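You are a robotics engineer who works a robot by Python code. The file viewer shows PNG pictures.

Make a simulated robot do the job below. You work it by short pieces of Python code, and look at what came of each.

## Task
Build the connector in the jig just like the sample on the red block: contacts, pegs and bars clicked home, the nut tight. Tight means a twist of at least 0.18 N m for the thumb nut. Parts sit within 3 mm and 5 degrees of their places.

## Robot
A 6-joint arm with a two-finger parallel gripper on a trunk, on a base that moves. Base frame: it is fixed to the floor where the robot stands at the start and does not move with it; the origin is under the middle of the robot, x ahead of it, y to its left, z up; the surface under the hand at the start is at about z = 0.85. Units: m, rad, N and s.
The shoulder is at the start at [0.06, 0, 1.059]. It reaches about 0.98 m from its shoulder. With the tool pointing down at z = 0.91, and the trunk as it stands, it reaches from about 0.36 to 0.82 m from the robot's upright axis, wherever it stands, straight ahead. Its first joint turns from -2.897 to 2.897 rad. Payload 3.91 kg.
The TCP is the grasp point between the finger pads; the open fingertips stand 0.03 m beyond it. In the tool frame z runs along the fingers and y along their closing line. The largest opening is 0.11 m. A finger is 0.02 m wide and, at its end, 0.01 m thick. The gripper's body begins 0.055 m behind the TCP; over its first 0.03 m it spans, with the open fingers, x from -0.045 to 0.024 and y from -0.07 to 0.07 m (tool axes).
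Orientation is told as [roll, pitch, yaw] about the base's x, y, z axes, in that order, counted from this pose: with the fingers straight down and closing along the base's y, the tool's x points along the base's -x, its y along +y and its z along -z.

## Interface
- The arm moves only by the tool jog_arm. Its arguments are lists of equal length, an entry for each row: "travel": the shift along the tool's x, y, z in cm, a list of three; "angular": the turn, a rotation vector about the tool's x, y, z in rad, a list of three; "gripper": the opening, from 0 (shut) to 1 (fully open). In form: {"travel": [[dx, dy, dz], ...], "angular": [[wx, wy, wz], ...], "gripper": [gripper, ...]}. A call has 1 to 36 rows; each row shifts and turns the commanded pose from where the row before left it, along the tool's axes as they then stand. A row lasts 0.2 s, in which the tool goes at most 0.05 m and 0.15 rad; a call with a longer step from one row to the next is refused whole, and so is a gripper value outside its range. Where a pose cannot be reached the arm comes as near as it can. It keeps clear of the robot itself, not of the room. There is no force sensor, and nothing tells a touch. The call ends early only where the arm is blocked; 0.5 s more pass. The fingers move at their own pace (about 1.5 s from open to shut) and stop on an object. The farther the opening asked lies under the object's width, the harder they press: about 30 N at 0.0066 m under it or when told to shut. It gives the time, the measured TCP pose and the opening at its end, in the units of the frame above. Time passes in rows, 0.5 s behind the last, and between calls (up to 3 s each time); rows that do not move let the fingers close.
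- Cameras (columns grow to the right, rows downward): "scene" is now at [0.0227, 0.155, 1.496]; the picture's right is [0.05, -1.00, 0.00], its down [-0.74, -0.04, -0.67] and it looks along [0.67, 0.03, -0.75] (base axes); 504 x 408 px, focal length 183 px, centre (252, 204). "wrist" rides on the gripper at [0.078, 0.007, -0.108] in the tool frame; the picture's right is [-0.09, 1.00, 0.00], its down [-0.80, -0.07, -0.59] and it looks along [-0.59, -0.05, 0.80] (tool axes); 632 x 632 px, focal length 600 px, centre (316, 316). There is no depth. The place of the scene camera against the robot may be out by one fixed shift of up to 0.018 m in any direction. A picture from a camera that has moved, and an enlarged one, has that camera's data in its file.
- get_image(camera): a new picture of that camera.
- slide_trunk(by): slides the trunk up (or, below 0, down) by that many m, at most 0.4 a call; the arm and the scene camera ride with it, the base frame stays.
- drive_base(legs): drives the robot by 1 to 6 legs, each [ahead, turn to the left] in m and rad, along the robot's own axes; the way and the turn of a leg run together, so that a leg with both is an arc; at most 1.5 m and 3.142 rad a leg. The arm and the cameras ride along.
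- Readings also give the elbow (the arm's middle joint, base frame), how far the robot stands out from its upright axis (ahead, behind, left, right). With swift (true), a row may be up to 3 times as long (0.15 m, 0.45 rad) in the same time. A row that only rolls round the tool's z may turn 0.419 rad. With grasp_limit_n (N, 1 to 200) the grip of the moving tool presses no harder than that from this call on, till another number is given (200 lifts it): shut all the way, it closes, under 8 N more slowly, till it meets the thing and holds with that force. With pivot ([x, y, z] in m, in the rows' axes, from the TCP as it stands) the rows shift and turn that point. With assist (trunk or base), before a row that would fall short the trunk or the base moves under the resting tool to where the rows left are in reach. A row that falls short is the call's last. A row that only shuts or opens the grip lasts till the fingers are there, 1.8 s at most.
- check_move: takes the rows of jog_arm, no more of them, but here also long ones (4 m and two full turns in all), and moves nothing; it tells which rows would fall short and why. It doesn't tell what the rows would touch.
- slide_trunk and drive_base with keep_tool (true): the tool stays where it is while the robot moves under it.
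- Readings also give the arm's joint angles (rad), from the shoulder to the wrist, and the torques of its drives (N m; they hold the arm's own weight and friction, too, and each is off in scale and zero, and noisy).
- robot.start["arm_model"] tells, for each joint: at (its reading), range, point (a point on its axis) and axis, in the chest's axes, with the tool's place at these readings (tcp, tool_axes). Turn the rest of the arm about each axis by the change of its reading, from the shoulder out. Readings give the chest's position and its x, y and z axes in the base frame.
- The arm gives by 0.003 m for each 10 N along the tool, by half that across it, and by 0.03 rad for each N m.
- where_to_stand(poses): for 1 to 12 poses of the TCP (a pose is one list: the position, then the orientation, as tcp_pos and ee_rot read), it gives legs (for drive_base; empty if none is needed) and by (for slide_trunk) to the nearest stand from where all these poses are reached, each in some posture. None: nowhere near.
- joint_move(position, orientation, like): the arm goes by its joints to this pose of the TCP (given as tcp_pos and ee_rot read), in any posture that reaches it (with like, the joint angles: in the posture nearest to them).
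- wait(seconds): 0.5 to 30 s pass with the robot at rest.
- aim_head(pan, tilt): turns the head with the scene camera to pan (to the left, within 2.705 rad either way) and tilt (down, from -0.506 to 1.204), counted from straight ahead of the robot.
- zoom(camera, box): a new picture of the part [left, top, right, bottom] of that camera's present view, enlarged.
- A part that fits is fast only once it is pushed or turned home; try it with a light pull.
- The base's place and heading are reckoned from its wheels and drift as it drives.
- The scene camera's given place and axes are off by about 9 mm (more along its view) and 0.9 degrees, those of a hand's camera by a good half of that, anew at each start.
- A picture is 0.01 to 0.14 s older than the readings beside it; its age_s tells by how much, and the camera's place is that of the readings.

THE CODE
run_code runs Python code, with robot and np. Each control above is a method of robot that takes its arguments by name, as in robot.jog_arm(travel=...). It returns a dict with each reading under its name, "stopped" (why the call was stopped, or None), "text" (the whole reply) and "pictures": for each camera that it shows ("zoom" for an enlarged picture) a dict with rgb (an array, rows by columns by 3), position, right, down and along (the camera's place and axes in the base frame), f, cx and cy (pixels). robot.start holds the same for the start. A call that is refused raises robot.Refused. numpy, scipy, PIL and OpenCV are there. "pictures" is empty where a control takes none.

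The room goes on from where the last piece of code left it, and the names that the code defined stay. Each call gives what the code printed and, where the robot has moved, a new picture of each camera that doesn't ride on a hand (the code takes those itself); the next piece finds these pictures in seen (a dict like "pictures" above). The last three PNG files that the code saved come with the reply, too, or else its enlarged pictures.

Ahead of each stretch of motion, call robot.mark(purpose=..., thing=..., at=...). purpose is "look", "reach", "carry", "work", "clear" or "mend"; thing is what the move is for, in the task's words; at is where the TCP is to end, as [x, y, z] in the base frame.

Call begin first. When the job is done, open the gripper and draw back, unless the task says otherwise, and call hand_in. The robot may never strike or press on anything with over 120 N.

Request:
begin()

```text
The code runs in /workdir/runs/start0.
time: 0.0
tcp_pos: [0.4708, -0.155, 1.1679]
ee_rot: [0.0, 0.0, 0.0]
opening: 0.1102
joint angles: [0.363, 0.096, 0.0, 1.794, 0.0, 1.251, -0.363]
joint torques: [0.92, -11.06, -1.81, -10.2, -0.03, -0.14, -0.12]
elbow: [0.1316, -0.0246, 1.4525]
trunk travel left (down, up): [-0.484, 0.126]
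robot x, y, heading: [-0.0006, -0.0003, 0.002]
stands out: [0.521, 0.26, 0.263, 0.263]
chest position: [0.0004, 0.0003, 1.0607]
chest axes: [[1.0, 0.0, -0.0001], [0.0, 1.0, 0.0], [0.0001, 0.0, 1.0]]
head pan, tilt: [0.051, 0.841]
at 0 s; pictures: scene
```

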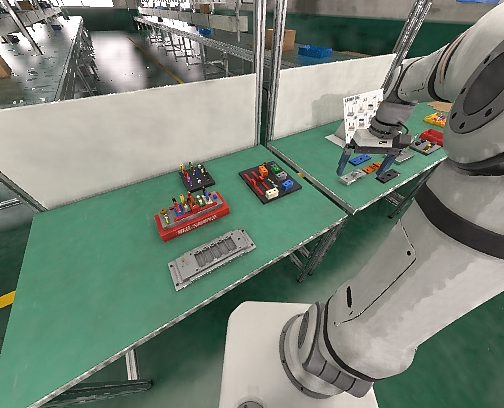

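```python
print(robot.start.keys())
for k,v in robot.start.items():
    if k not in('pictures',): print(k, v)
p=robot.start['pictures']
for c in p: print(c,{k:(v if k!='rgb' else v.shape) for k,v in p[c].items()})
from PIL import Image
def save(pic,name):
    Image.fromarray(np.asarray(pic['rgb']).astype(np.uint8)).save(name)
z=robot.zoom(camera='scene',box=[140,140,320,300]); print(z['text']); save(z['pictures']['zoom'],'z0.png')
z=robot.zoom(camera='scene',box=[150,175,235,245]); save(z['pictures']['zoom'],'z1.png')
w=robot.get_image(camera='wrist'); save(w['pictures']['wrist'],'w0.png')
```

```text
dict_keys(['stopped', 'text', 'time', 'tcp_pos', 'ee_rot', 'opening', 'joint angles', 'joint torques', 'elbow', 'trunk travel left (down, up)', 'robot x, y, heading', 'stands out', 'chest position', 'chest axes', 'head pan, tilt', 'pictures', 'arm_model'])
stopped None
text time: 0.0
tcp_pos: [0.4708, -0.155, 1.1679]
ee_rot: [0.0, 0.0, 0.0]
opening: 0.1102
joint angles: [0.363, 0.096, 0.0, 1.794, 0.0, 1.251, -0.363]
joint torques: [0.92, -11.06, -1.81, -10.2, -0.03, -0.14, -0.12]
elbow: [0.1316, -0.0246, 1.4525]
trunk travel left (down, up): [-0.484, 0.126]
robot x, y, heading: [-0.0006, -0.0003, 0.002]
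stands out: [0.521, 0.26, 0.263, 0.263]
chest position: [0.0004, 0.0003, 1.0607]
chest axes: [[1.0, 0.0, -0.0001], [0.0, 1.0, 0.0], [0.0001, 0.0, 1.0]]
head pan, tilt: [0.051, 0.841]
time 0.0
tcp_pos [0.4708, -0.155, 1.1679]
ee_rot [0.0, 0.0, 0.0]
opening 0.1102
joint angles [0.363, 0.096, 0.0, 1.794, 0.0, 1.251, -0.363]
joint torques [0.92, -11.06, -1.81, -10.2, -0.03, -0.14, -0.12]
elbow [0.1316, -0.0246, 1.4525]
trunk travel left (down, up) [-0.484, 0.126]
robot x, y, heading [-0.0006, -0.0003, 0.002]
stands out [0.521, 0.26, 0.263, 0.263]
chest position [0.0004, 0.0003, 1.0607]
chest axes [[1.0, 0.0, -0.0001], [0.0, 1.0, 0.0], [0.0001, 0.0, 1.0]]
head pan, tilt [0.051, 0.841]
arm_model {'at': [0.36303, 0.09599, 0.0, 1.79472, 0.0, 1.2507, -0.36303], 'range': [[-2.86234, 2.86234], [-1.46608, 2.05949], [0.0, 0.0], [0.03491, 2.56563], [-2.86234, 2.86234], [-2.00713, 2.00713], [-3.00197, 3.00197]], 'point': [[0.0599, 0.0, -0.1598], [0.0599, 0.0, 0.0002], [0.0707, -0.0041, 0.1196], [0.1309, -0.027, 0.3947], [0.2471, -0.0711, 0.3933], [0.4703, -0.156, 0.3142], [0.4703, -0.156, 0.2442]], 'axis': [[0.0001, 0.0, -1.0], [0.3552, 0.9348, 0.0], [0.0, 0.0, 0.0], [0.3552, 0.9348, 0.0], [0.8874, -0.3371, -0.3145], [0.3551, 0.9348, 0.0], [0.0001, -0.0001, -1.0]], 'slides': [False, False, False, False, False, False, False], 'tcp': [0.4704, -0.156, 0.1092], 'tool_axes': [[-1.0, 0.0, -0.0001], [0.0, 1.0, -0.0001], [0.0001, -0.0001, -1.0]]}
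scene {'position': array([0.0227, 0.155 , 1.496 ]), 'right': array([ 0.0505, -0.9987,  0.    ]), 'down': array([-0.7442, -0.0376, -0.6669]), 'along': array([ 0.6661,  0.0337, -0.7451]), 'f': 182.8, 'cx': 252.0, 'cy': 204.0, 'age_s': 0.046, 'rgb': (408, 504, 3)}
wrist {'position': array([ 0.3918, -0.1489,  1.2764]), 'right': array([ 8.87e-02,  9.96e-01, -1.00e-04]), 'down': array([ 0.8017, -0.0713,  0.5935]), 'along': array([ 0.5911, -0.0528, -0.8048]), 'f': 600.5, 'cx': 316.0, 'cy': 316.0, 'age_s': 0.02, 'rgb': (632, 632, 3)}
2.55 times; it has an f, cx and cy of its own
at 0 s; pictures: z0.png, z1.png, w0.png
```

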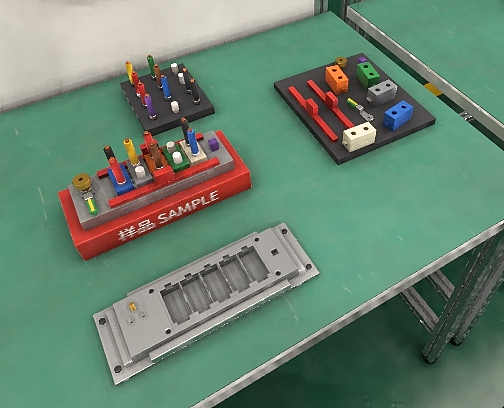

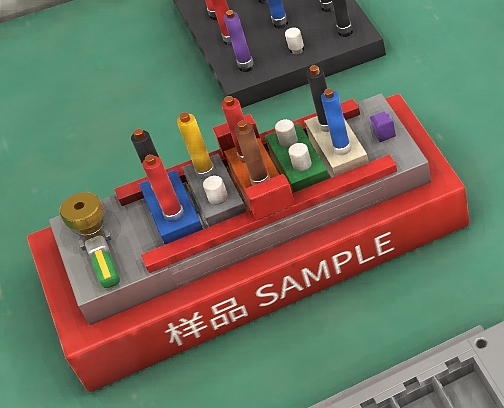

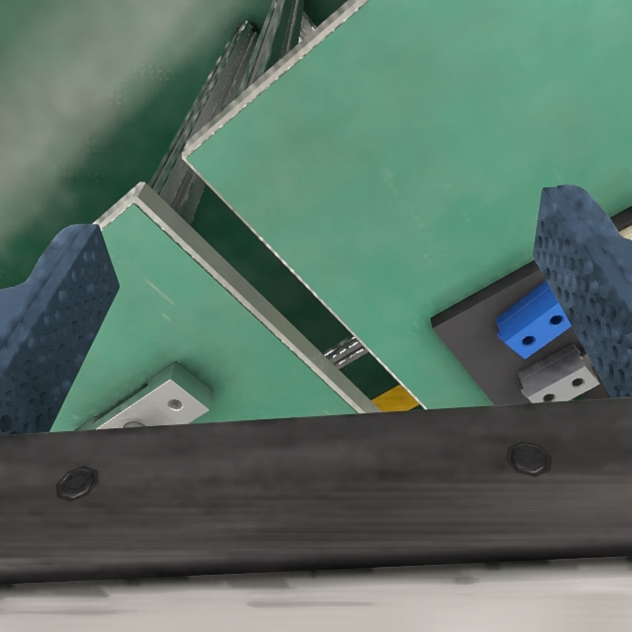

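```python
Z={}
def zm(box,name,cam='scene',up=2):
    z=robot.zoom(camera=cam,box=box)['pictures']['zoom']
    Z[name]=z
    im=Image.fromarray(np.asarray(z['rgb']).astype(np.uint8))
    if up!=1: im=im.resize((im.width*up,im.height*up),Image.BICUBIC)
    im.save(name+'.png'); print(name,z['rgb'].shape,z['f'],z['cx'],z['cy'])
    return z
zm([172,152,228,198],'trayA');zm([232,154,308,212],'trayB');zm([162,220,262,298],'jig')
```

```text
trayA (408, 504, 3) 1621.0 713.2 461.2
trayB (408, 504, 3) 1212.0 132.6 343.3
jig (408, 504, 3) 921.1 453.6 -73.2
at 0 s; pictures: trayA.png, trayB.png, jig.png
```

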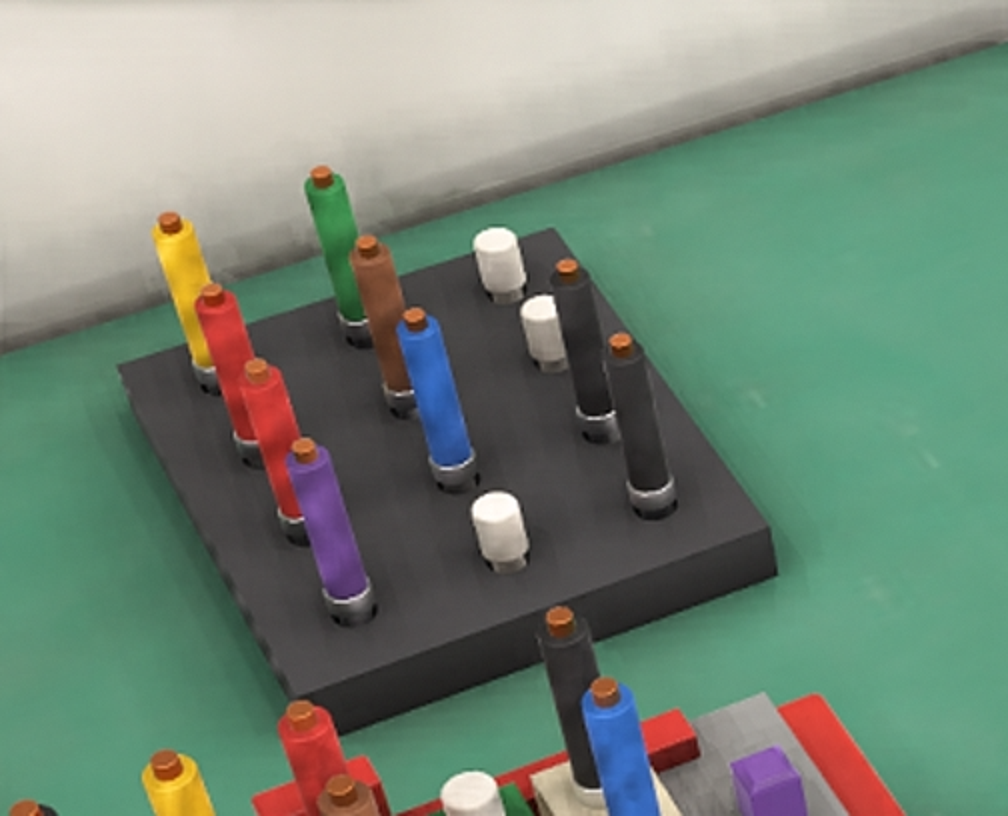

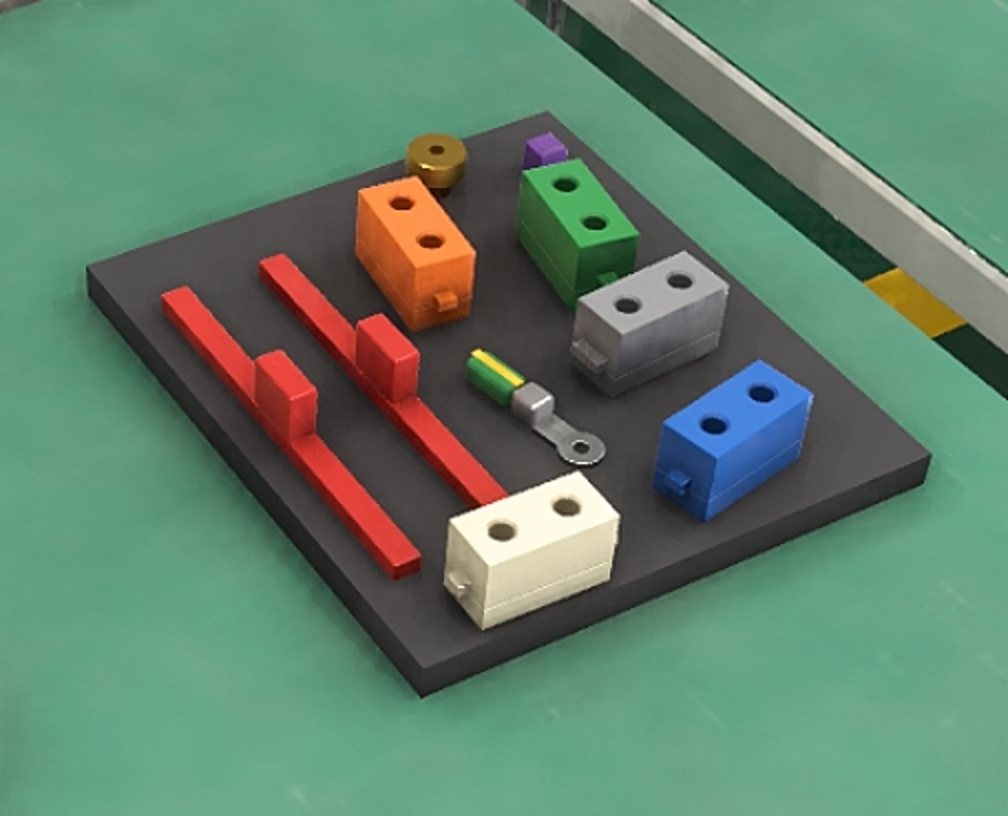

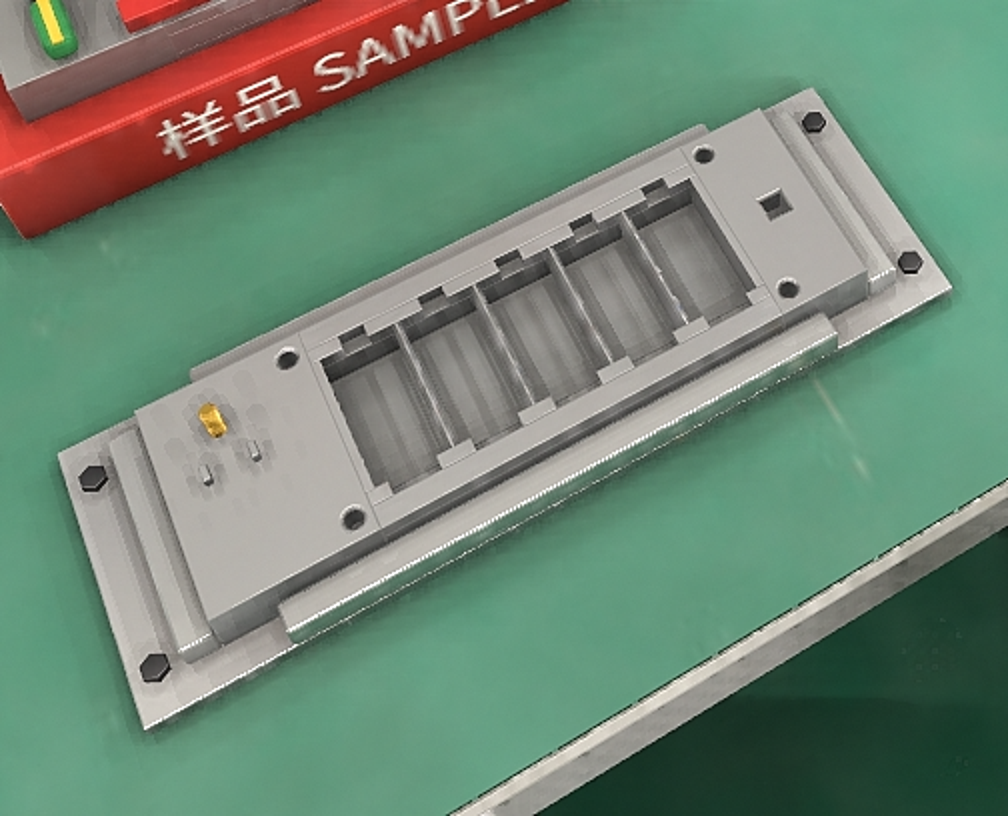

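```python
zm([152,190,202,238],'s1');zm([185,182,232,225],'s2');zm([335,80,395,140],'sheet')
```

```text
s1 (408, 504, 3) 1553.4 889.5 119.0
s2 (408, 504, 3) 1734.1 664.7 208.7
sheet (408, 504, 3) 1242.8 -516.4 843.2
at 0 s; pictures: s1.png, s2.png, sheet.png
```

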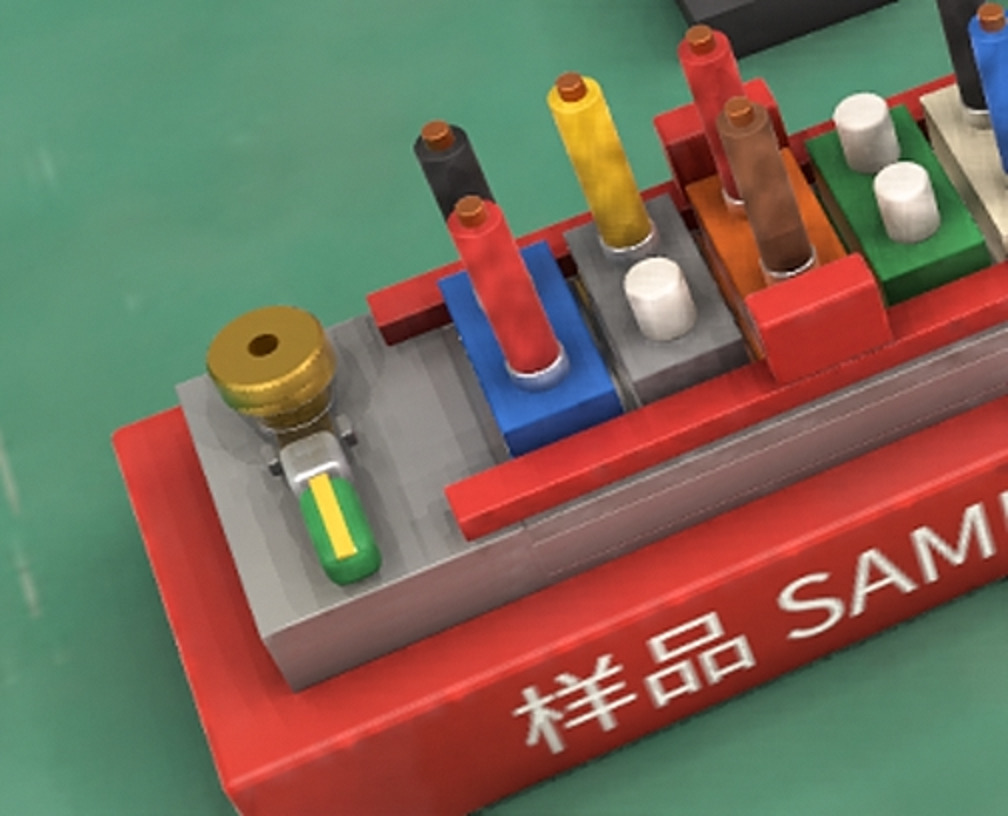

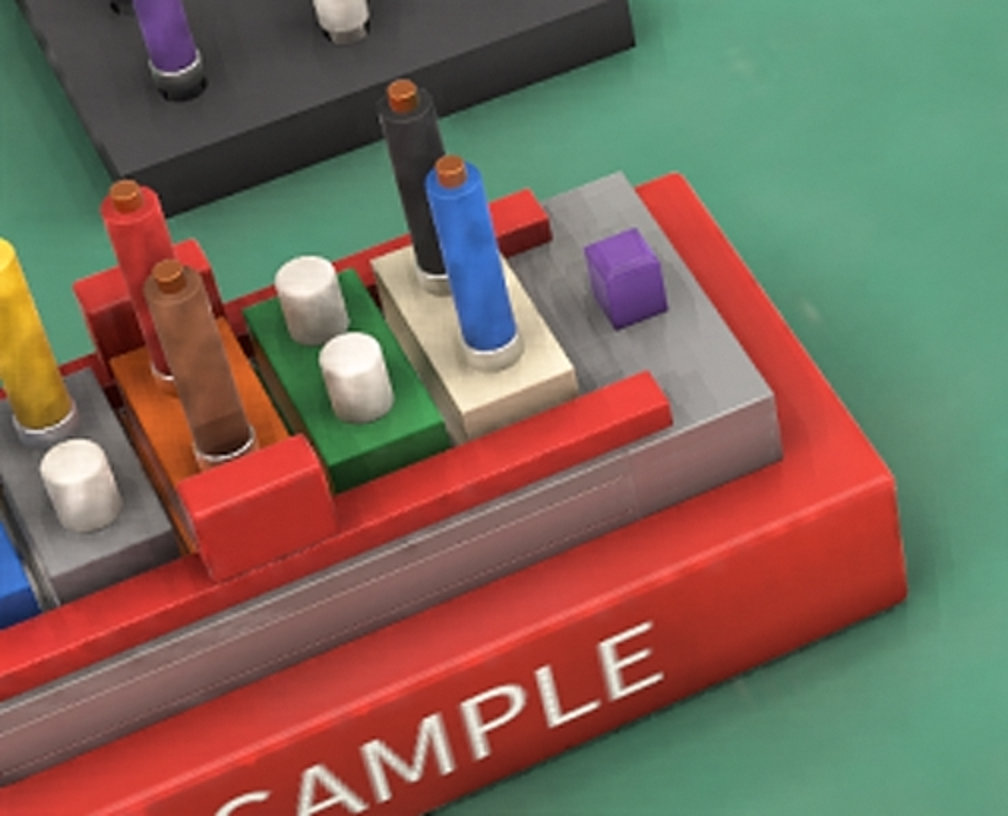

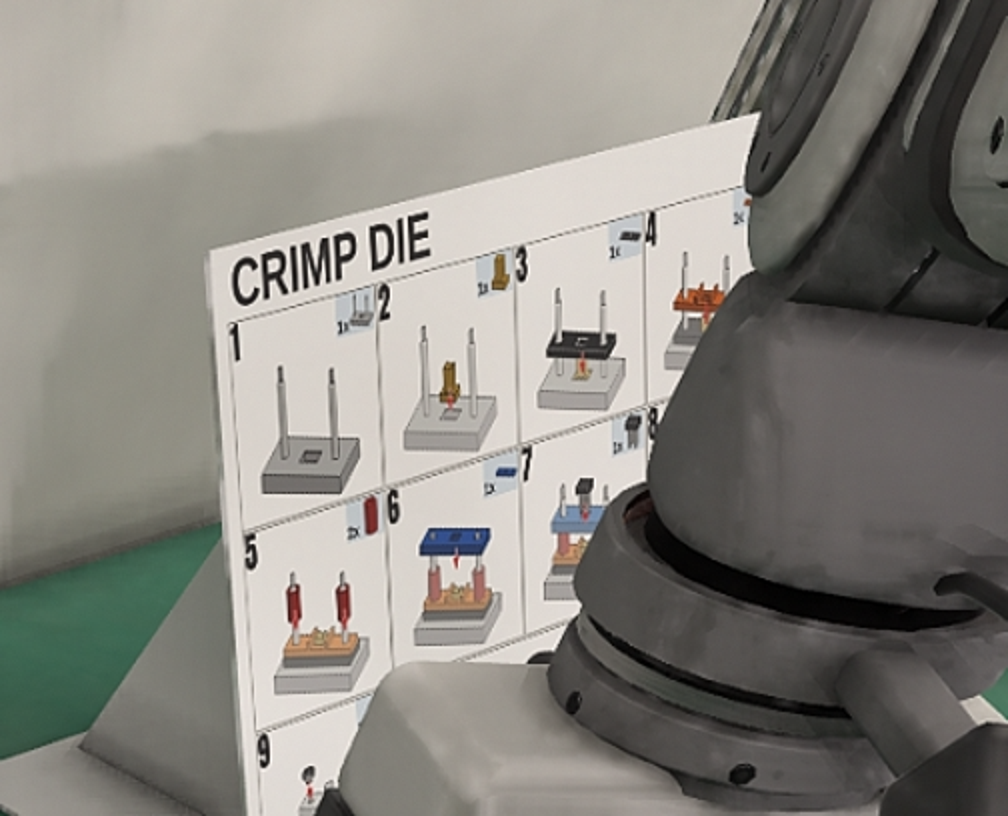

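```python
def ray(p,u,v):
    d=np.asarray(p['along'])+np.asarray(p['right'])*(u-p['cx'])/p['f']+np.asarray(p['down'])*(v-p['cy'])/p['f']
    return np.asarray(p['position'],float),d/np.linalg.norm(d)
def hit(p,u,v,z):
    o,d=ray(p,u,v); return o+d*(z-o[2])/d[2]
def proj(p,X):
    d=np.asarray(X,float)-p['position']; zc=d@p['along']
    return np.stack([p['cx']+p['f']*(d@p['right'])/zc,p['cy']+p['f']*(d@p['down'])/zc],-1)
np.set_printoptions(precision=4,suppress=True,linewidth=150)
def H(n,u,v,z): return hit(Z[n],u/2,v/2,z)
print('jig plate')
for uv in [(58,452),(145,728),(951,288),(811,88)]: print(H('jig',*uv,0.853))
print('frame top')
for uv in [(135,411),(212,620),(866,271),(762,109)]: print(H('jig',*uv,0.875))
print('holes')
for uv in [(287,358),(353,517),(787,288),(704,154),(774,203),(211,415)]: print(H('jig',*uv,0.875))
print('pocket')
for uv in [(320,361),(378,503),(761,292),(692,177)]: print(H('jig',*uv,0.875))
print('trayA')
for uv in [(118,366),(298,695),(770,526),(553,228)]: print(H('trayA',*uv,0.865))
print('trayB')
for uv in [(87,267),(420,668),(931,456),(547,112)]: print(H('trayB',*uv,0.862))
print('sample')
print(H('s1',113,435,0.88),H('s1',230,785,0.88),H('s2',893,478,0.88),H('s2',681,174,0.88))
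print(robot.start['text'])
```

```text
jig plate
[0.2909 0.4772 0.853 ]
[0.1995 0.4149 0.853 ]
[0.3732 0.1558 0.853 ]
[0.4634 0.2178 0.853 ]
frame top
[0.298  0.4442 0.875 ]
[0.2276 0.3949 0.875 ]
[0.3666 0.1879 0.875 ]
[0.4371 0.2345 0.875 ]
holes
[0.3208 0.3957 0.875 ]
[0.264  0.3571 0.875 ]
[0.3581 0.2169 0.875 ]
[0.4148 0.2552 0.875 ]
[0.3941 0.2254 0.875 ]
[0.2979 0.4167 0.875 ]
pocket
[0.3203 0.3835 0.875 ]
[0.2693 0.3497 0.875 ]
[0.3559 0.2265 0.875 ]
[0.4041 0.2585 0.875 ]
trayA
[0.7966 0.5985 0.865 ]
[0.6559 0.5019 0.865 ]
[0.7329 0.3837 0.865 ]
[0.8733 0.4806 0.865 ]
trayB
[0.8194 0.2694 0.862 ]
[0.6011 0.1295 0.862 ]
[ 0.721  -0.0655  0.862 ]
[0.939  0.0756 0.862 ]
sample
[0.4857 0.5985 0.88  ] [0.3869 0.53   0.88  ] [0.5492 0.2842 0.88  ] [0.648  0.3518 0.88  ]
time: 0.0
tcp_pos: [0.4708, -0.155, 1.1679]
ee_rot: [0.0, 0.0, 0.0]
opening: 0.1102
joint angles: [0.363, 0.096, 0.0, 1.794, 0.0, 1.251, -0.363]
joint torques: [0.92, -11.06, -1.81, -10.2, -0.03, -0.14, -0.12]
elbow: [0.1316, -0.0246, 1.4525]
trunk travel left (down, up): [-0.484, 0.126]
robot x, y, heading: [-0.0006, -0.0003, 0.002]
stands out: [0.521, 0.26, 0.263, 0.263]
chest position: [0.0004, 0.0003, 1.0607]
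chest axes: [[1.0, 0.0, -0.0001], [0.0, 1.0, 0.0], [0.0001, 0.0, 1.0]]
head pan, tilt: [0.051, 0.841]
at 0 s; pictures: none, as the robot has not moved
```

```python
S0=robot.start['pictures']['scene']
th=np.radians(34.3); U=np.array([np.cos(th),np.sin(th),0]); V=np.array([-np.sin(th),np.cos(th),0])
def uv(P): return np.array([P@U,P@V,P[2]])
print('edge',uv(H('jig',448,816,0.85)),uv(H('jig',1008,485,0.85)), uv(hit(S0,347,215,0.85)))
pts={}
for n,(a,b) in dict(yel=(208,385),red1=(255,455),red2=(298,535),pur=(352,612),grn=(360,335),brn=(402,407),blu=(455,480),peg1=(508,563),peg3=(508,297),peg2=(550,365),blk1=(598,432),blk2=(653,507)).items():
    pts[n]=H('trayA',a,b,0.865)
for n,(a,b,z) in dict(nut=(436,150,.88),key=(546,143,.875),org=(415,222,.888),grnm=(580,204,.888),gry=(653,293,.888),blum=(737,409,.888),crm=(534,518,.888),bar1=(285,375,.885),bar2=(388,338,.885),lug=(532,398,.868)).items():
    pts[n]=H('trayB',a,b,z)
for n,(a,b) in dict(keyh=(774,203),stud=(211,425),s1=(385,415),s5=(700,245)).items(): pts[n]=H('jig',a,b,.875)
for n in pts: print(n,pts[n],uv(pts[n]))
poses=[list(pts[n][:2])+[z,0,0,th] for n,z in [('yel',.93),('yel',1.0),('peg3',.9),('nut',.9),('key',.9),('blum',.9),('keyh',.9),('s5',.9),('stud',.9),('keyh',1.0)]]
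r=robot.where_to_stand(poses=poses); print(r['text'])
zm([60,200,440,408],'base')
```

```text
edge [0.3228 0.1555 0.85  ] [ 0.3202 -0.058   0.85  ] [ 0.3202 -0.5163  0.85  ]
yel [0.7889 0.5679 0.865 ] [0.9717 0.0246 0.865 ]
red1 [0.757  0.5439 0.865 ] [0.9318 0.0228 0.865 ]
red2 [0.722  0.5208 0.865 ] [0.89   0.0234 0.865 ]
pur [0.6902 0.4961 0.865 ] [0.8497 0.0209 0.865 ]
grn [0.8155 0.528  0.865 ] [ 0.9712 -0.0234  0.865 ]
brn [0.7814 0.5058 0.865 ] [ 0.9306 -0.0226  0.865 ]
blu [0.7487 0.4811 0.865 ] [ 0.8896 -0.0244  0.865 ]
peg1 [0.713  0.4566 0.865 ] [ 0.8463 -0.0246  0.865 ]
peg3 [0.8368 0.4865 0.865 ] [ 0.9655 -0.0697  0.865 ]
peg2 [0.8038 0.4654 0.865 ] [ 0.9263 -0.0685  0.865 ]
blk1 [0.7728 0.4435 0.865 ] [ 0.8883 -0.0691  0.865 ]
blk2 [0.7396 0.4197 0.865 ] [ 0.8475 -0.07    0.865 ]
nut [0.883  0.1258 0.88  ] [ 0.8003 -0.3937  0.88  ]
key [0.8974 0.0783 0.875 ] [ 0.7855 -0.441   0.875 ]
org [0.8224 0.1345 0.888 ] [ 0.7551 -0.3523  0.888 ]
grnm [0.8377 0.0671 0.888 ] [ 0.7299 -0.4166  0.888 ]
gry [0.7818 0.0405 0.888 ] [ 0.6686 -0.4071  0.888 ]
blum [0.7147 0.0128 0.888 ] [ 0.5977 -0.3922  0.888 ]
crm [0.6522 0.0902 0.888 ] [ 0.5897 -0.293   0.888 ]
bar1 [0.729  0.1831 0.885 ] [ 0.7054 -0.2595  0.885 ]
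bar2 [0.7527 0.1442 0.885 ] [ 0.7031 -0.3051  0.885 ]
lug [0.7399 0.0873 0.868 ] [ 0.6604 -0.3448  0.868 ]
keyh [0.3941 0.2254 0.875 ] [ 0.4526 -0.0359  0.875 ]
stud [0.2942 0.4156 0.875 ] [0.4772 0.1775 0.875 ]
s1 [0.301  0.3549 0.875 ] [0.4487 0.1236 0.875 ]
s5 [0.3745 0.2517 0.875 ] [ 0.4512 -0.0031  0.875 ]
legs: [[0.375, 0.0], [0.0, 0.524]]
by: -0.2
base (408, 504, 3) 242.4 254.7 137.4
at 0 s; pictures: scene, base.png
```

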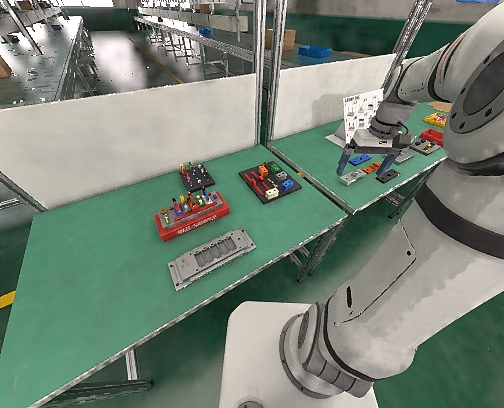

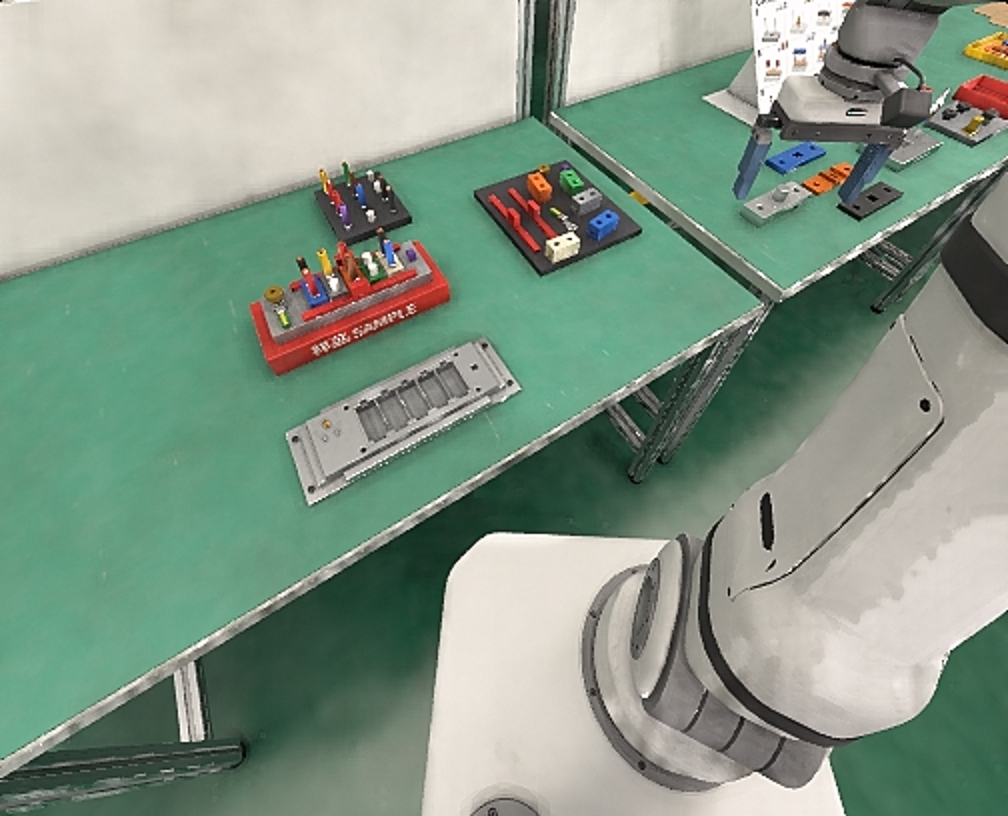

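```python
zm([210,280,380,408],'trunk')
from scipy.spatial.transform import Rotation as Rot
AM=robot.start['arm_model']
def fk(q):
    T=np.eye(4); out=[]
    for i in range(7):
        a=np.array(AM['axis'][i]); p=np.array(AM['point'][i])
        out.append((T@np.r_[p,1])[:3])
        if np.linalg.norm(a)<.5: continue
        R=Rot.from_rotvec(a/np.linalg.norm(a)*(q[i]-AM['at'][i])).as_matrix()
        M=np.eye(4);M[:3,:3]=R;M[:3,3]=p-R@p; T=T@M
    E=np.eye(4);E[:3,:3]=np.array(AM['tool_axes']).T;E[:3,3]=AM['tcp']
    return T@E,out
for q4 in [0.035,0.1,0.2,0.3,0.4,0.5,0.6,2.4,2.5,2.5656]:
    T,o=fk([0,0,0,q4,0,0,0]); print(q4,np.linalg.norm(o[5]-o[1]),np.linalg.norm(T[:3,3]-o[5]))
for n,(a,b,z) in dict(legL=(152,385,0),legR=(300,281,0)).items(): print(n,uv(hit(S0,a,b,z)))
for z in (.5,.6,.7,.8,.9): print(z,hit(S0,232,303,z),hit(S0,221,407,z),hit(S0,378,407,z),'ring',hit(S0,279,350,z),hit(S0,300,314,z),hit(S0,325,397,z))
```

```text
trunk (408, 504, 3) 541.8 124.5 -196.8
0.035 0.7711513311701091 0.20500002334013756
0.1 0.772762781699063 0.20500002334013756
0.2 0.773650304879426 0.20500002334013762
0.3 0.7726069839943956 0.20500002334013748
0.4 0.7696354385005669 0.20500002334013762
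0.5 0.7647431293805355 0.20500002334013748
0.6 0.7579423414358434 0.20500002334013764
2.4 0.3505459971065454 0.20500002334013748
2.5 0.3157806872989598 0.20500002334013764
2.5656 0.29256275271368865 0.20500002334013753
legL [0.3452 0.6516 0.    ]
legR [ 0.346  -0.4797  0.    ]
0.5 [0.2546 0.2654 0.5   ] [-0.0905  0.2631  0.5   ] [-0.0615 -0.3119  0.5   ] ring [0.0844 0.0429 0.5   ] [ 0.2239 -0.0632  0.5   ] [-0.0457 -0.1232  0.5   ]
0.6 [0.2313 0.2543 0.6   ] [-0.0792  0.2523  0.6   ] [-0.053 -0.265  0.6  ] ring [0.0782 0.0541 0.6   ] [ 0.2037 -0.0413  0.6   ] [-0.0388 -0.0953  0.6   ]
0.7 [0.208  0.2432 0.7   ] [-0.0678  0.2414  0.7   ] [-0.0446 -0.2181  0.7   ] ring [0.072  0.0654 0.7   ] [ 0.1835 -0.0194  0.7   ] [-0.0319 -0.0674  0.7   ]
0.8 [0.1847 0.2321 0.8   ] [-0.0564  0.2306  0.8   ] [-0.0361 -0.1713  0.8   ] ring [0.0658 0.0766 0.8   ] [0.1633 0.0025 0.8   ] [-0.0251 -0.0394  0.8   ]
0.9 [0.1614 0.2211 0.9   ] [-0.0451  0.2197  0.9   ] [-0.0277 -0.1244  0.9   ] ring [0.0596 0.0879 0.9   ] [0.1431 0.0244 0.9   ] [-0.0182 -0.0115  0.9   ]
at 0 s; pictures: trunk.png
```

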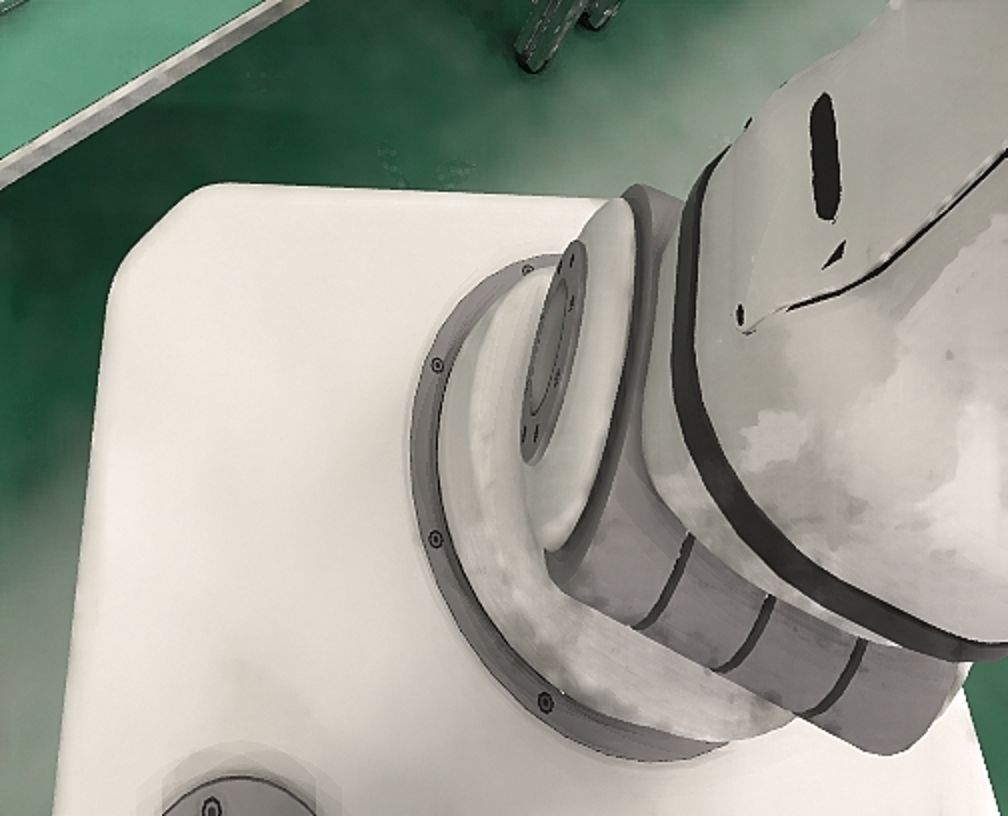

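```python
W0=w['pictures']['wrist']
def tri(rays):
    A=np.zeros((3,3));b=np.zeros(3)
    for o,d in rays:
        M=np.eye(3)-np.outer(d,d);A+=M;b+=M@o
    X=np.linalg.solve(A,b)
    return X,[round(1000*np.linalg.norm(np.cross(X-o,d)),2) for o,d in rays]
for n,a,b in [('trayc',(431,320),(931,456)),('b1',(529,341),(761,393)),('b2',(556,320),(714,426)),('g1',(549,398),(680,281)),('g2',(577,382),(627,305))]:
    X,e=tri([ray(W0,*a),ray(Z['trayB'],b[0]/2,b[1]/2)]);print(n,X,uv(X),e)
X,e=tri([ray(W0,186,155),ray(Z['base'],766/2,303/2)]);print('corner',X,uv(X),e)
print('wrist edge',uv(hit(W0,186,155,.85)),uv(hit(W0,366,3,.85)))
def sim(legs):
    x=np.zeros(3);out=[]
    for L,a in legs:
        for i in range(50):
            x[2]+=a/100;x[:2]+=L/50*np.array([np.cos(x[2]),np.sin(x[2])]);x[2]+=a/100
            R=np.array([[np.cos(x[2]),-np.sin(x[2])],[np.sin(x[2]),np.cos(x[2])]])
            out.append(max((x[:2]+R@c)@U[:2] for c in [(.16,.22),(.16,-.13),(-.2,.22)]))
    return x,uv(np.r_[x[:2],0]),max(out)
print(sim([[0,-0.972],[0.075,0],[0.11,1.571],[0.05,0]]))
print(sim([[0,-0.85],[0.085,0],[0.09,1.449],[0.055,0]]))
```

```text
trayc [ 0.7273 -0.0718  0.8482] [ 0.5604 -0.4692  0.8482] [np.float64(6.67), np.float64(6.67)]
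b1 [0.7241 0.0019 0.8849] [ 0.5992 -0.4065  0.8849] [np.float64(2.57), np.float64(2.57)]
b2 [0.7034 0.0211 0.8857] [ 0.593  -0.379   0.8857] [np.float64(2.81), np.float64(2.81)]
g1 [0.7937 0.0282 0.8828] [ 0.6716 -0.424   0.8828] [np.float64(1.64), np.float64(1.64)]
g2 [0.7757 0.0501 0.8838] [ 0.6691 -0.3958  0.8838] [np.float64(2.16), np.float64(2.16)]
corner [ 0.5505 -0.2544  0.8556] [ 0.3114 -0.5204  0.8556] [np.float64(4.37), np.float64(4.37)]
wrist edge [ 0.3081 -0.5239  0.85  ] [ 0.3114 -0.3615  0.85  ]
(array([ 0.1809, -0.0521,  0.599 ]), array([ 0.1201, -0.145 ,  0.    ]), np.float64(0.2893351508440559))
(array([ 0.1832, -0.0432,  0.599 ]), array([ 0.127 , -0.1389,  0.    ]), np.float64(0.29679105307509596))
at 0 s; pictures: none, as the robot has not moved
```

```python
legs=[[0,-0.972],[0.075,0],[0.10,1.571],[0.045,0]]
x,_,m=sim(legs);print(x,m)
c,s=np.cos(x[2]),np.sin(x[2])
robot.mark(purpose='reach',thing='the connector parts on the trays',at=[float(x[0]+c*.4708+s*.155),float(x[1]+s*.4708-c*.155),1.168])
r=robot.drive_base(legs=legs);print(r['text'])
w=robot.get_image(camera='wrist'); W1=w['pictures']['wrist']; save(W1,'w1.png')
```

```text
[ 0.1679 -0.0533  0.599 ] 0.2873568565501875
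time: 8.5
tcp_pos: [0.6612, 0.0555, 1.1674]
ee_rot: [-0.003, -0.001, 0.575]
opening: 0.1102
joint angles: [0.363, 0.096, 0.0, 1.794, -0.002, 1.25, -0.363]
joint torques: [0.78, -10.93, -1.75, -10.18, -0.07, -0.16, -0.08]
elbow: [0.306, -0.0209, 1.4567]
trunk travel left (down, up): [-0.484, 0.126]
robot x, y, heading: [0.1795, -0.0659, 0.576]
stands out: [0.521, 0.26, 0.263, 0.263]
chest position: [0.1826, -0.0683, 1.0594]
chest axes: [[0.8393, 0.5437, -0.0003], [-0.5437, 0.8393, -0.0001], [0.0002, 0.0003, 1.0]]
head pan, tilt: [0.051, 0.841]
at 9 s; pictures: scene, w1.png
```

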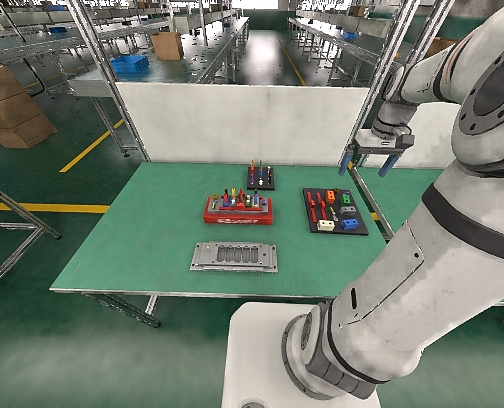

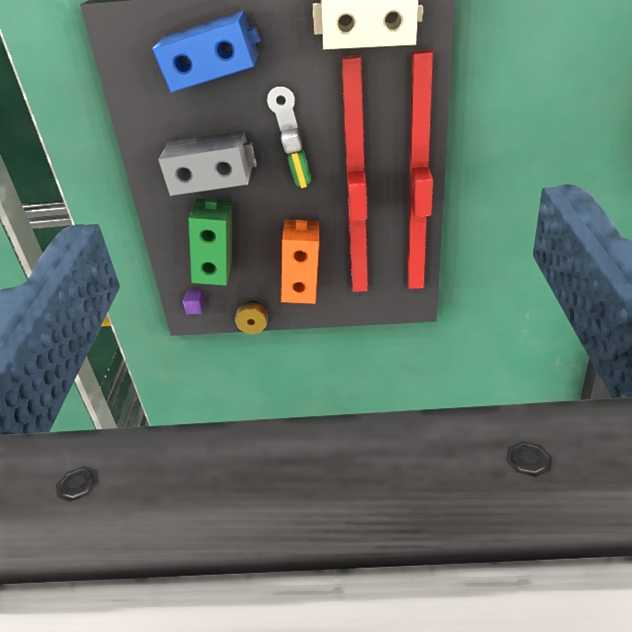

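```python
R1=r
print({k:v for k,v in W1.items() if k!='rgb'})
zm([130,0,300,170],'w1a','wrist');zm([140,115,340,315],'w1b','wrist');zm([290,0,460,170],'w1c','wrist')
```

```text
{'position': array([0.5922, 0.0195, 1.2768]), 'right': array([-0.4683,  0.8835, -0.0028]), 'down': array([0.7094, 0.378 , 0.5948]), 'along': array([ 0.5266,  0.2766, -0.8039]), 'f': 600.5, 'cx': 316.0, 'cy': 316.0, 'age_s': 0.021}
w1a (632, 632, 3) 2232.3 691.5 1174.8
w1b (632, 632, 3) 1897.5 556.2 635.2
w1c (632, 632, 3) 2232.3 96.7 1174.8
at 9 s; pictures: w1a.png, w1b.png, w1c.png
```

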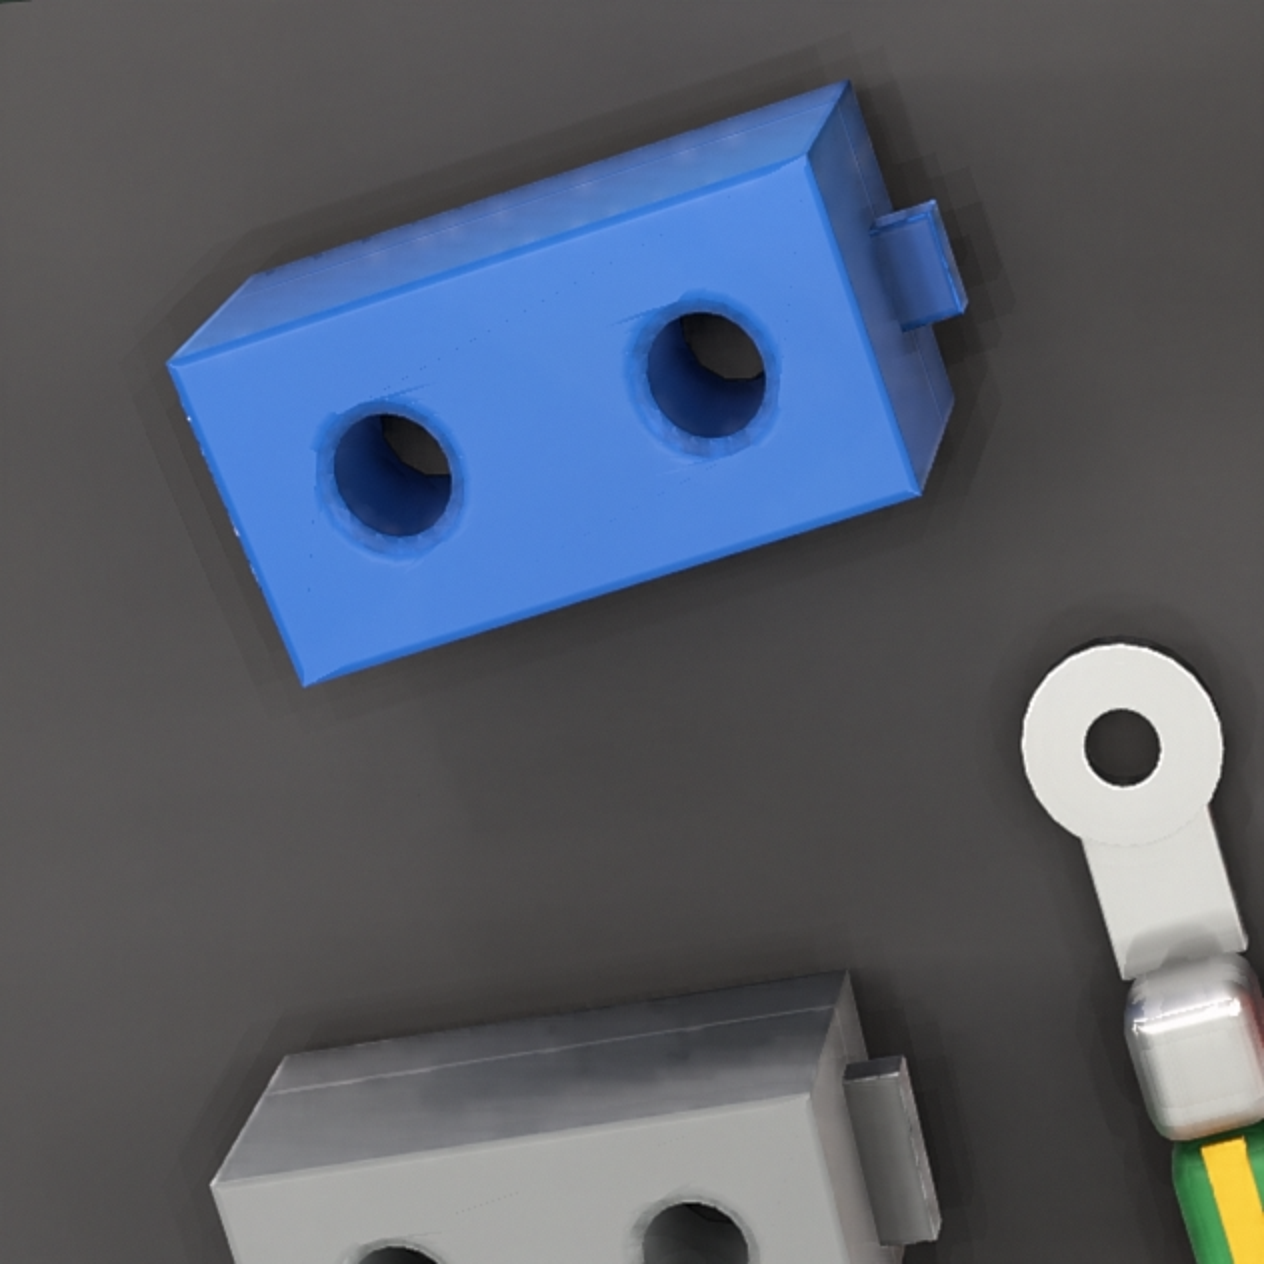

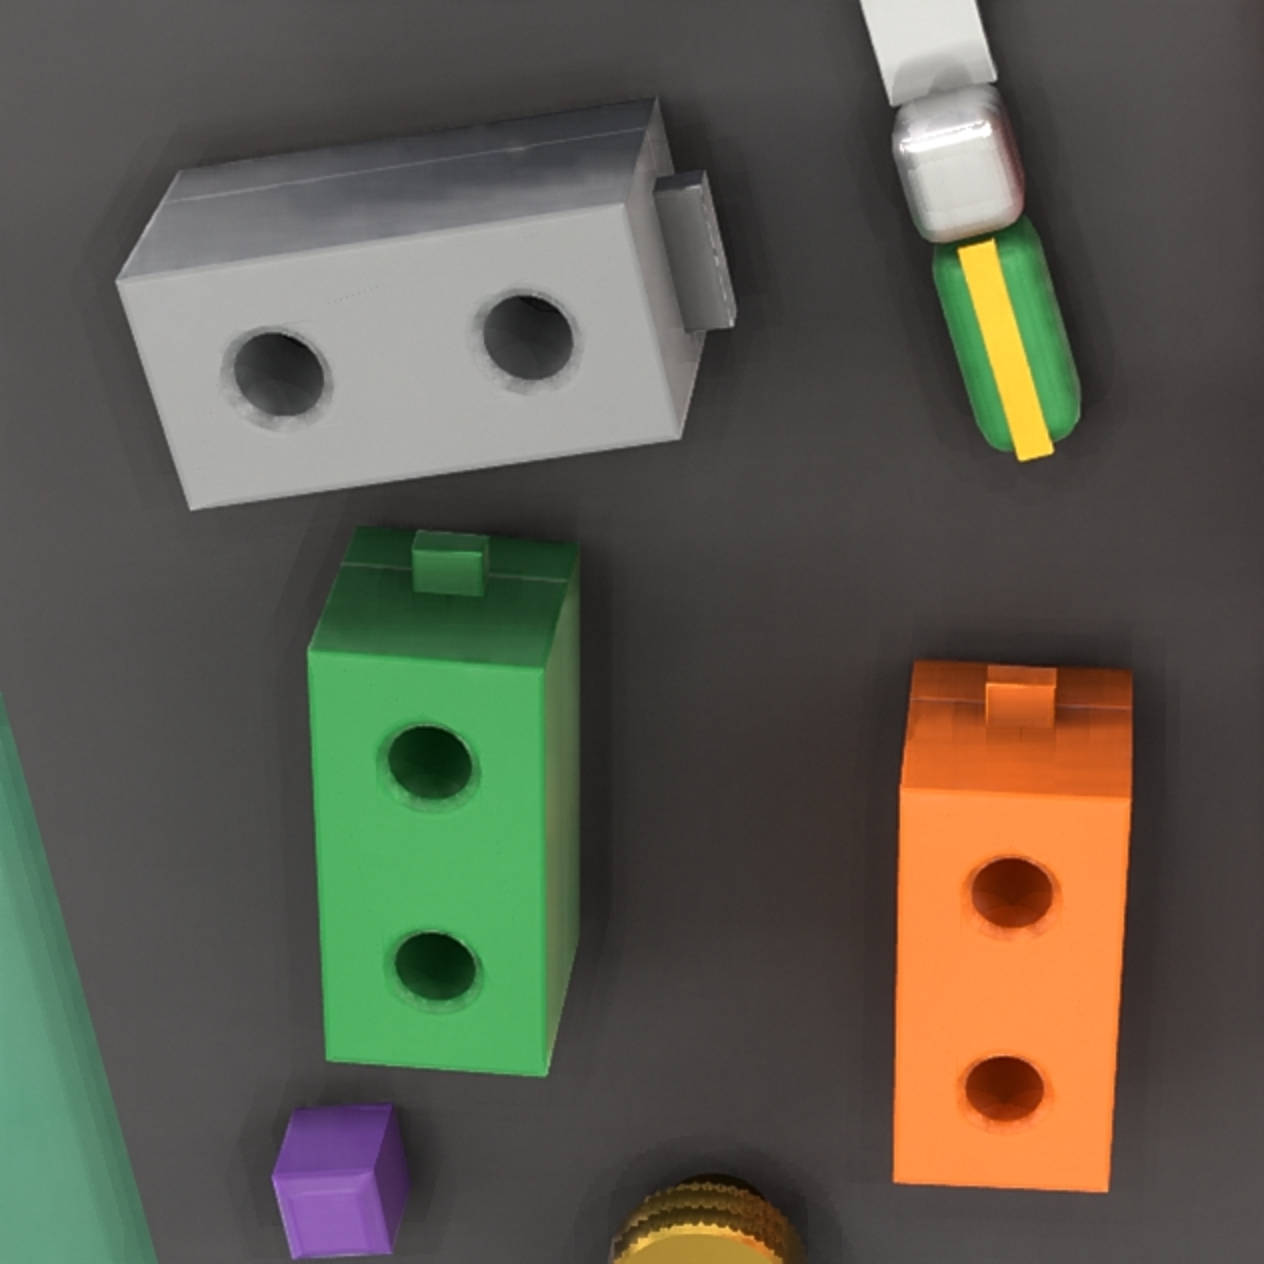

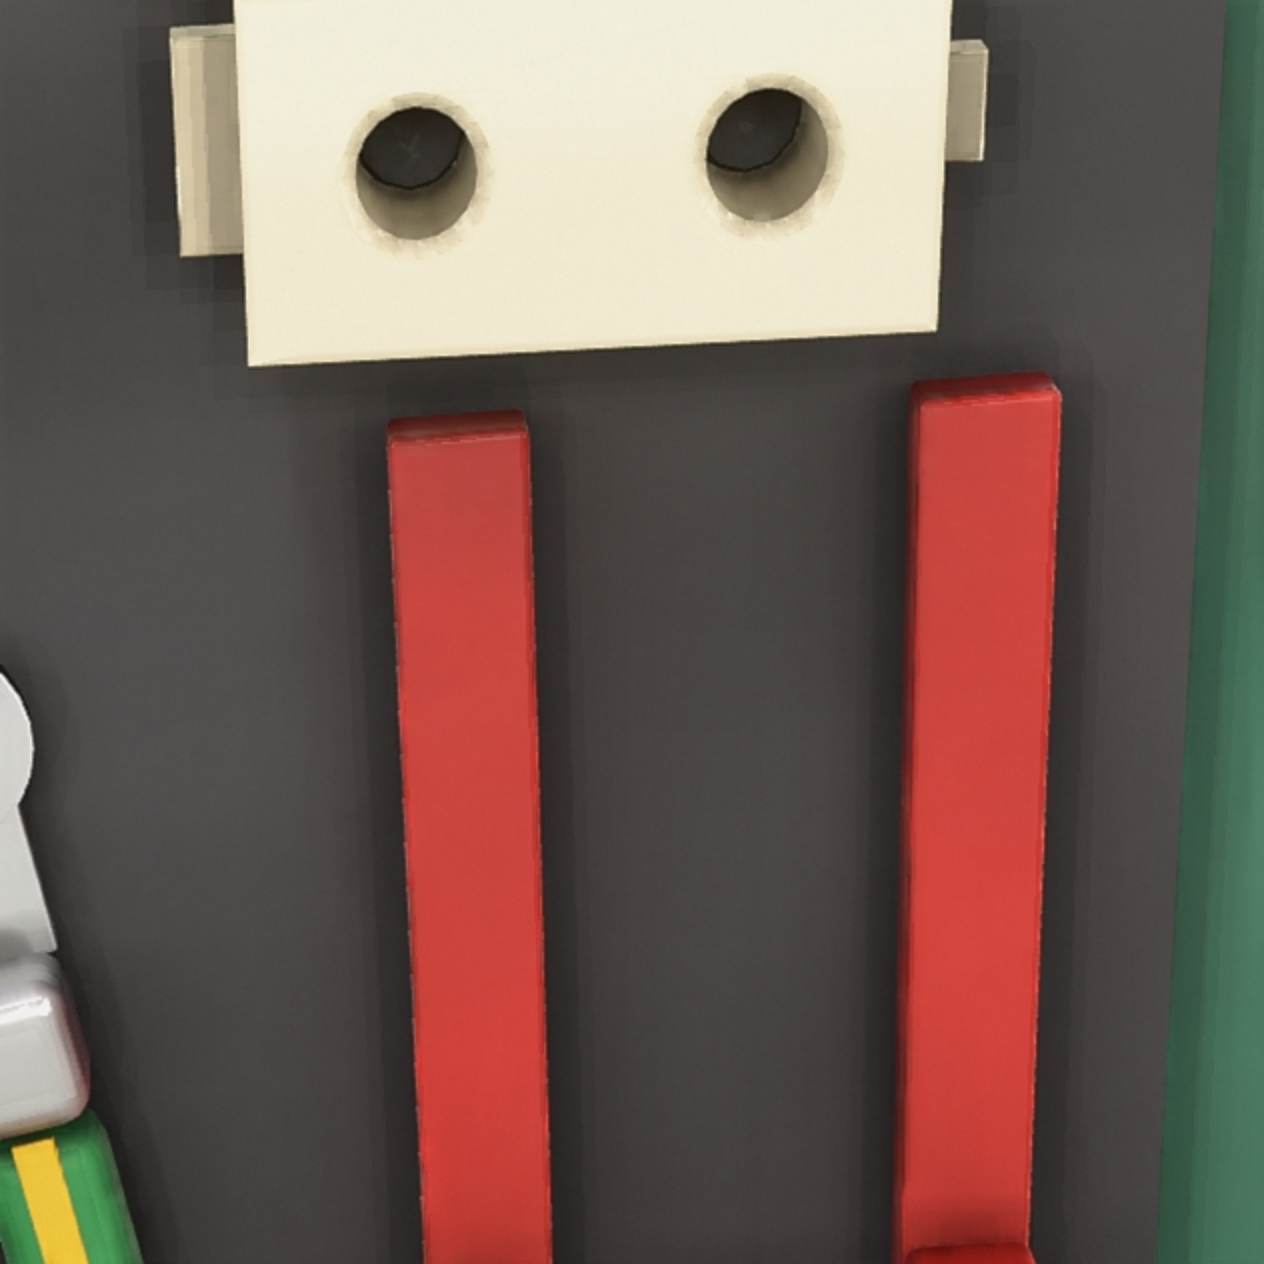

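```python
S1=seen['scene']
zm([186,222,284,292],'jig1');zm([198,178,278,232],'samp1');zm([298,180,372,240],'trayB1')
```

```text
jig1 (408, 504, 3) 939.9 339.4 -68.6
samp1 (408, 504, 3) 1151.4 340.2 197.7
trayB1 (408, 504, 3) 1242.8 -312.4 163.2
at 9 s; pictures: jig1.png, samp1.png, trayB1.png
```

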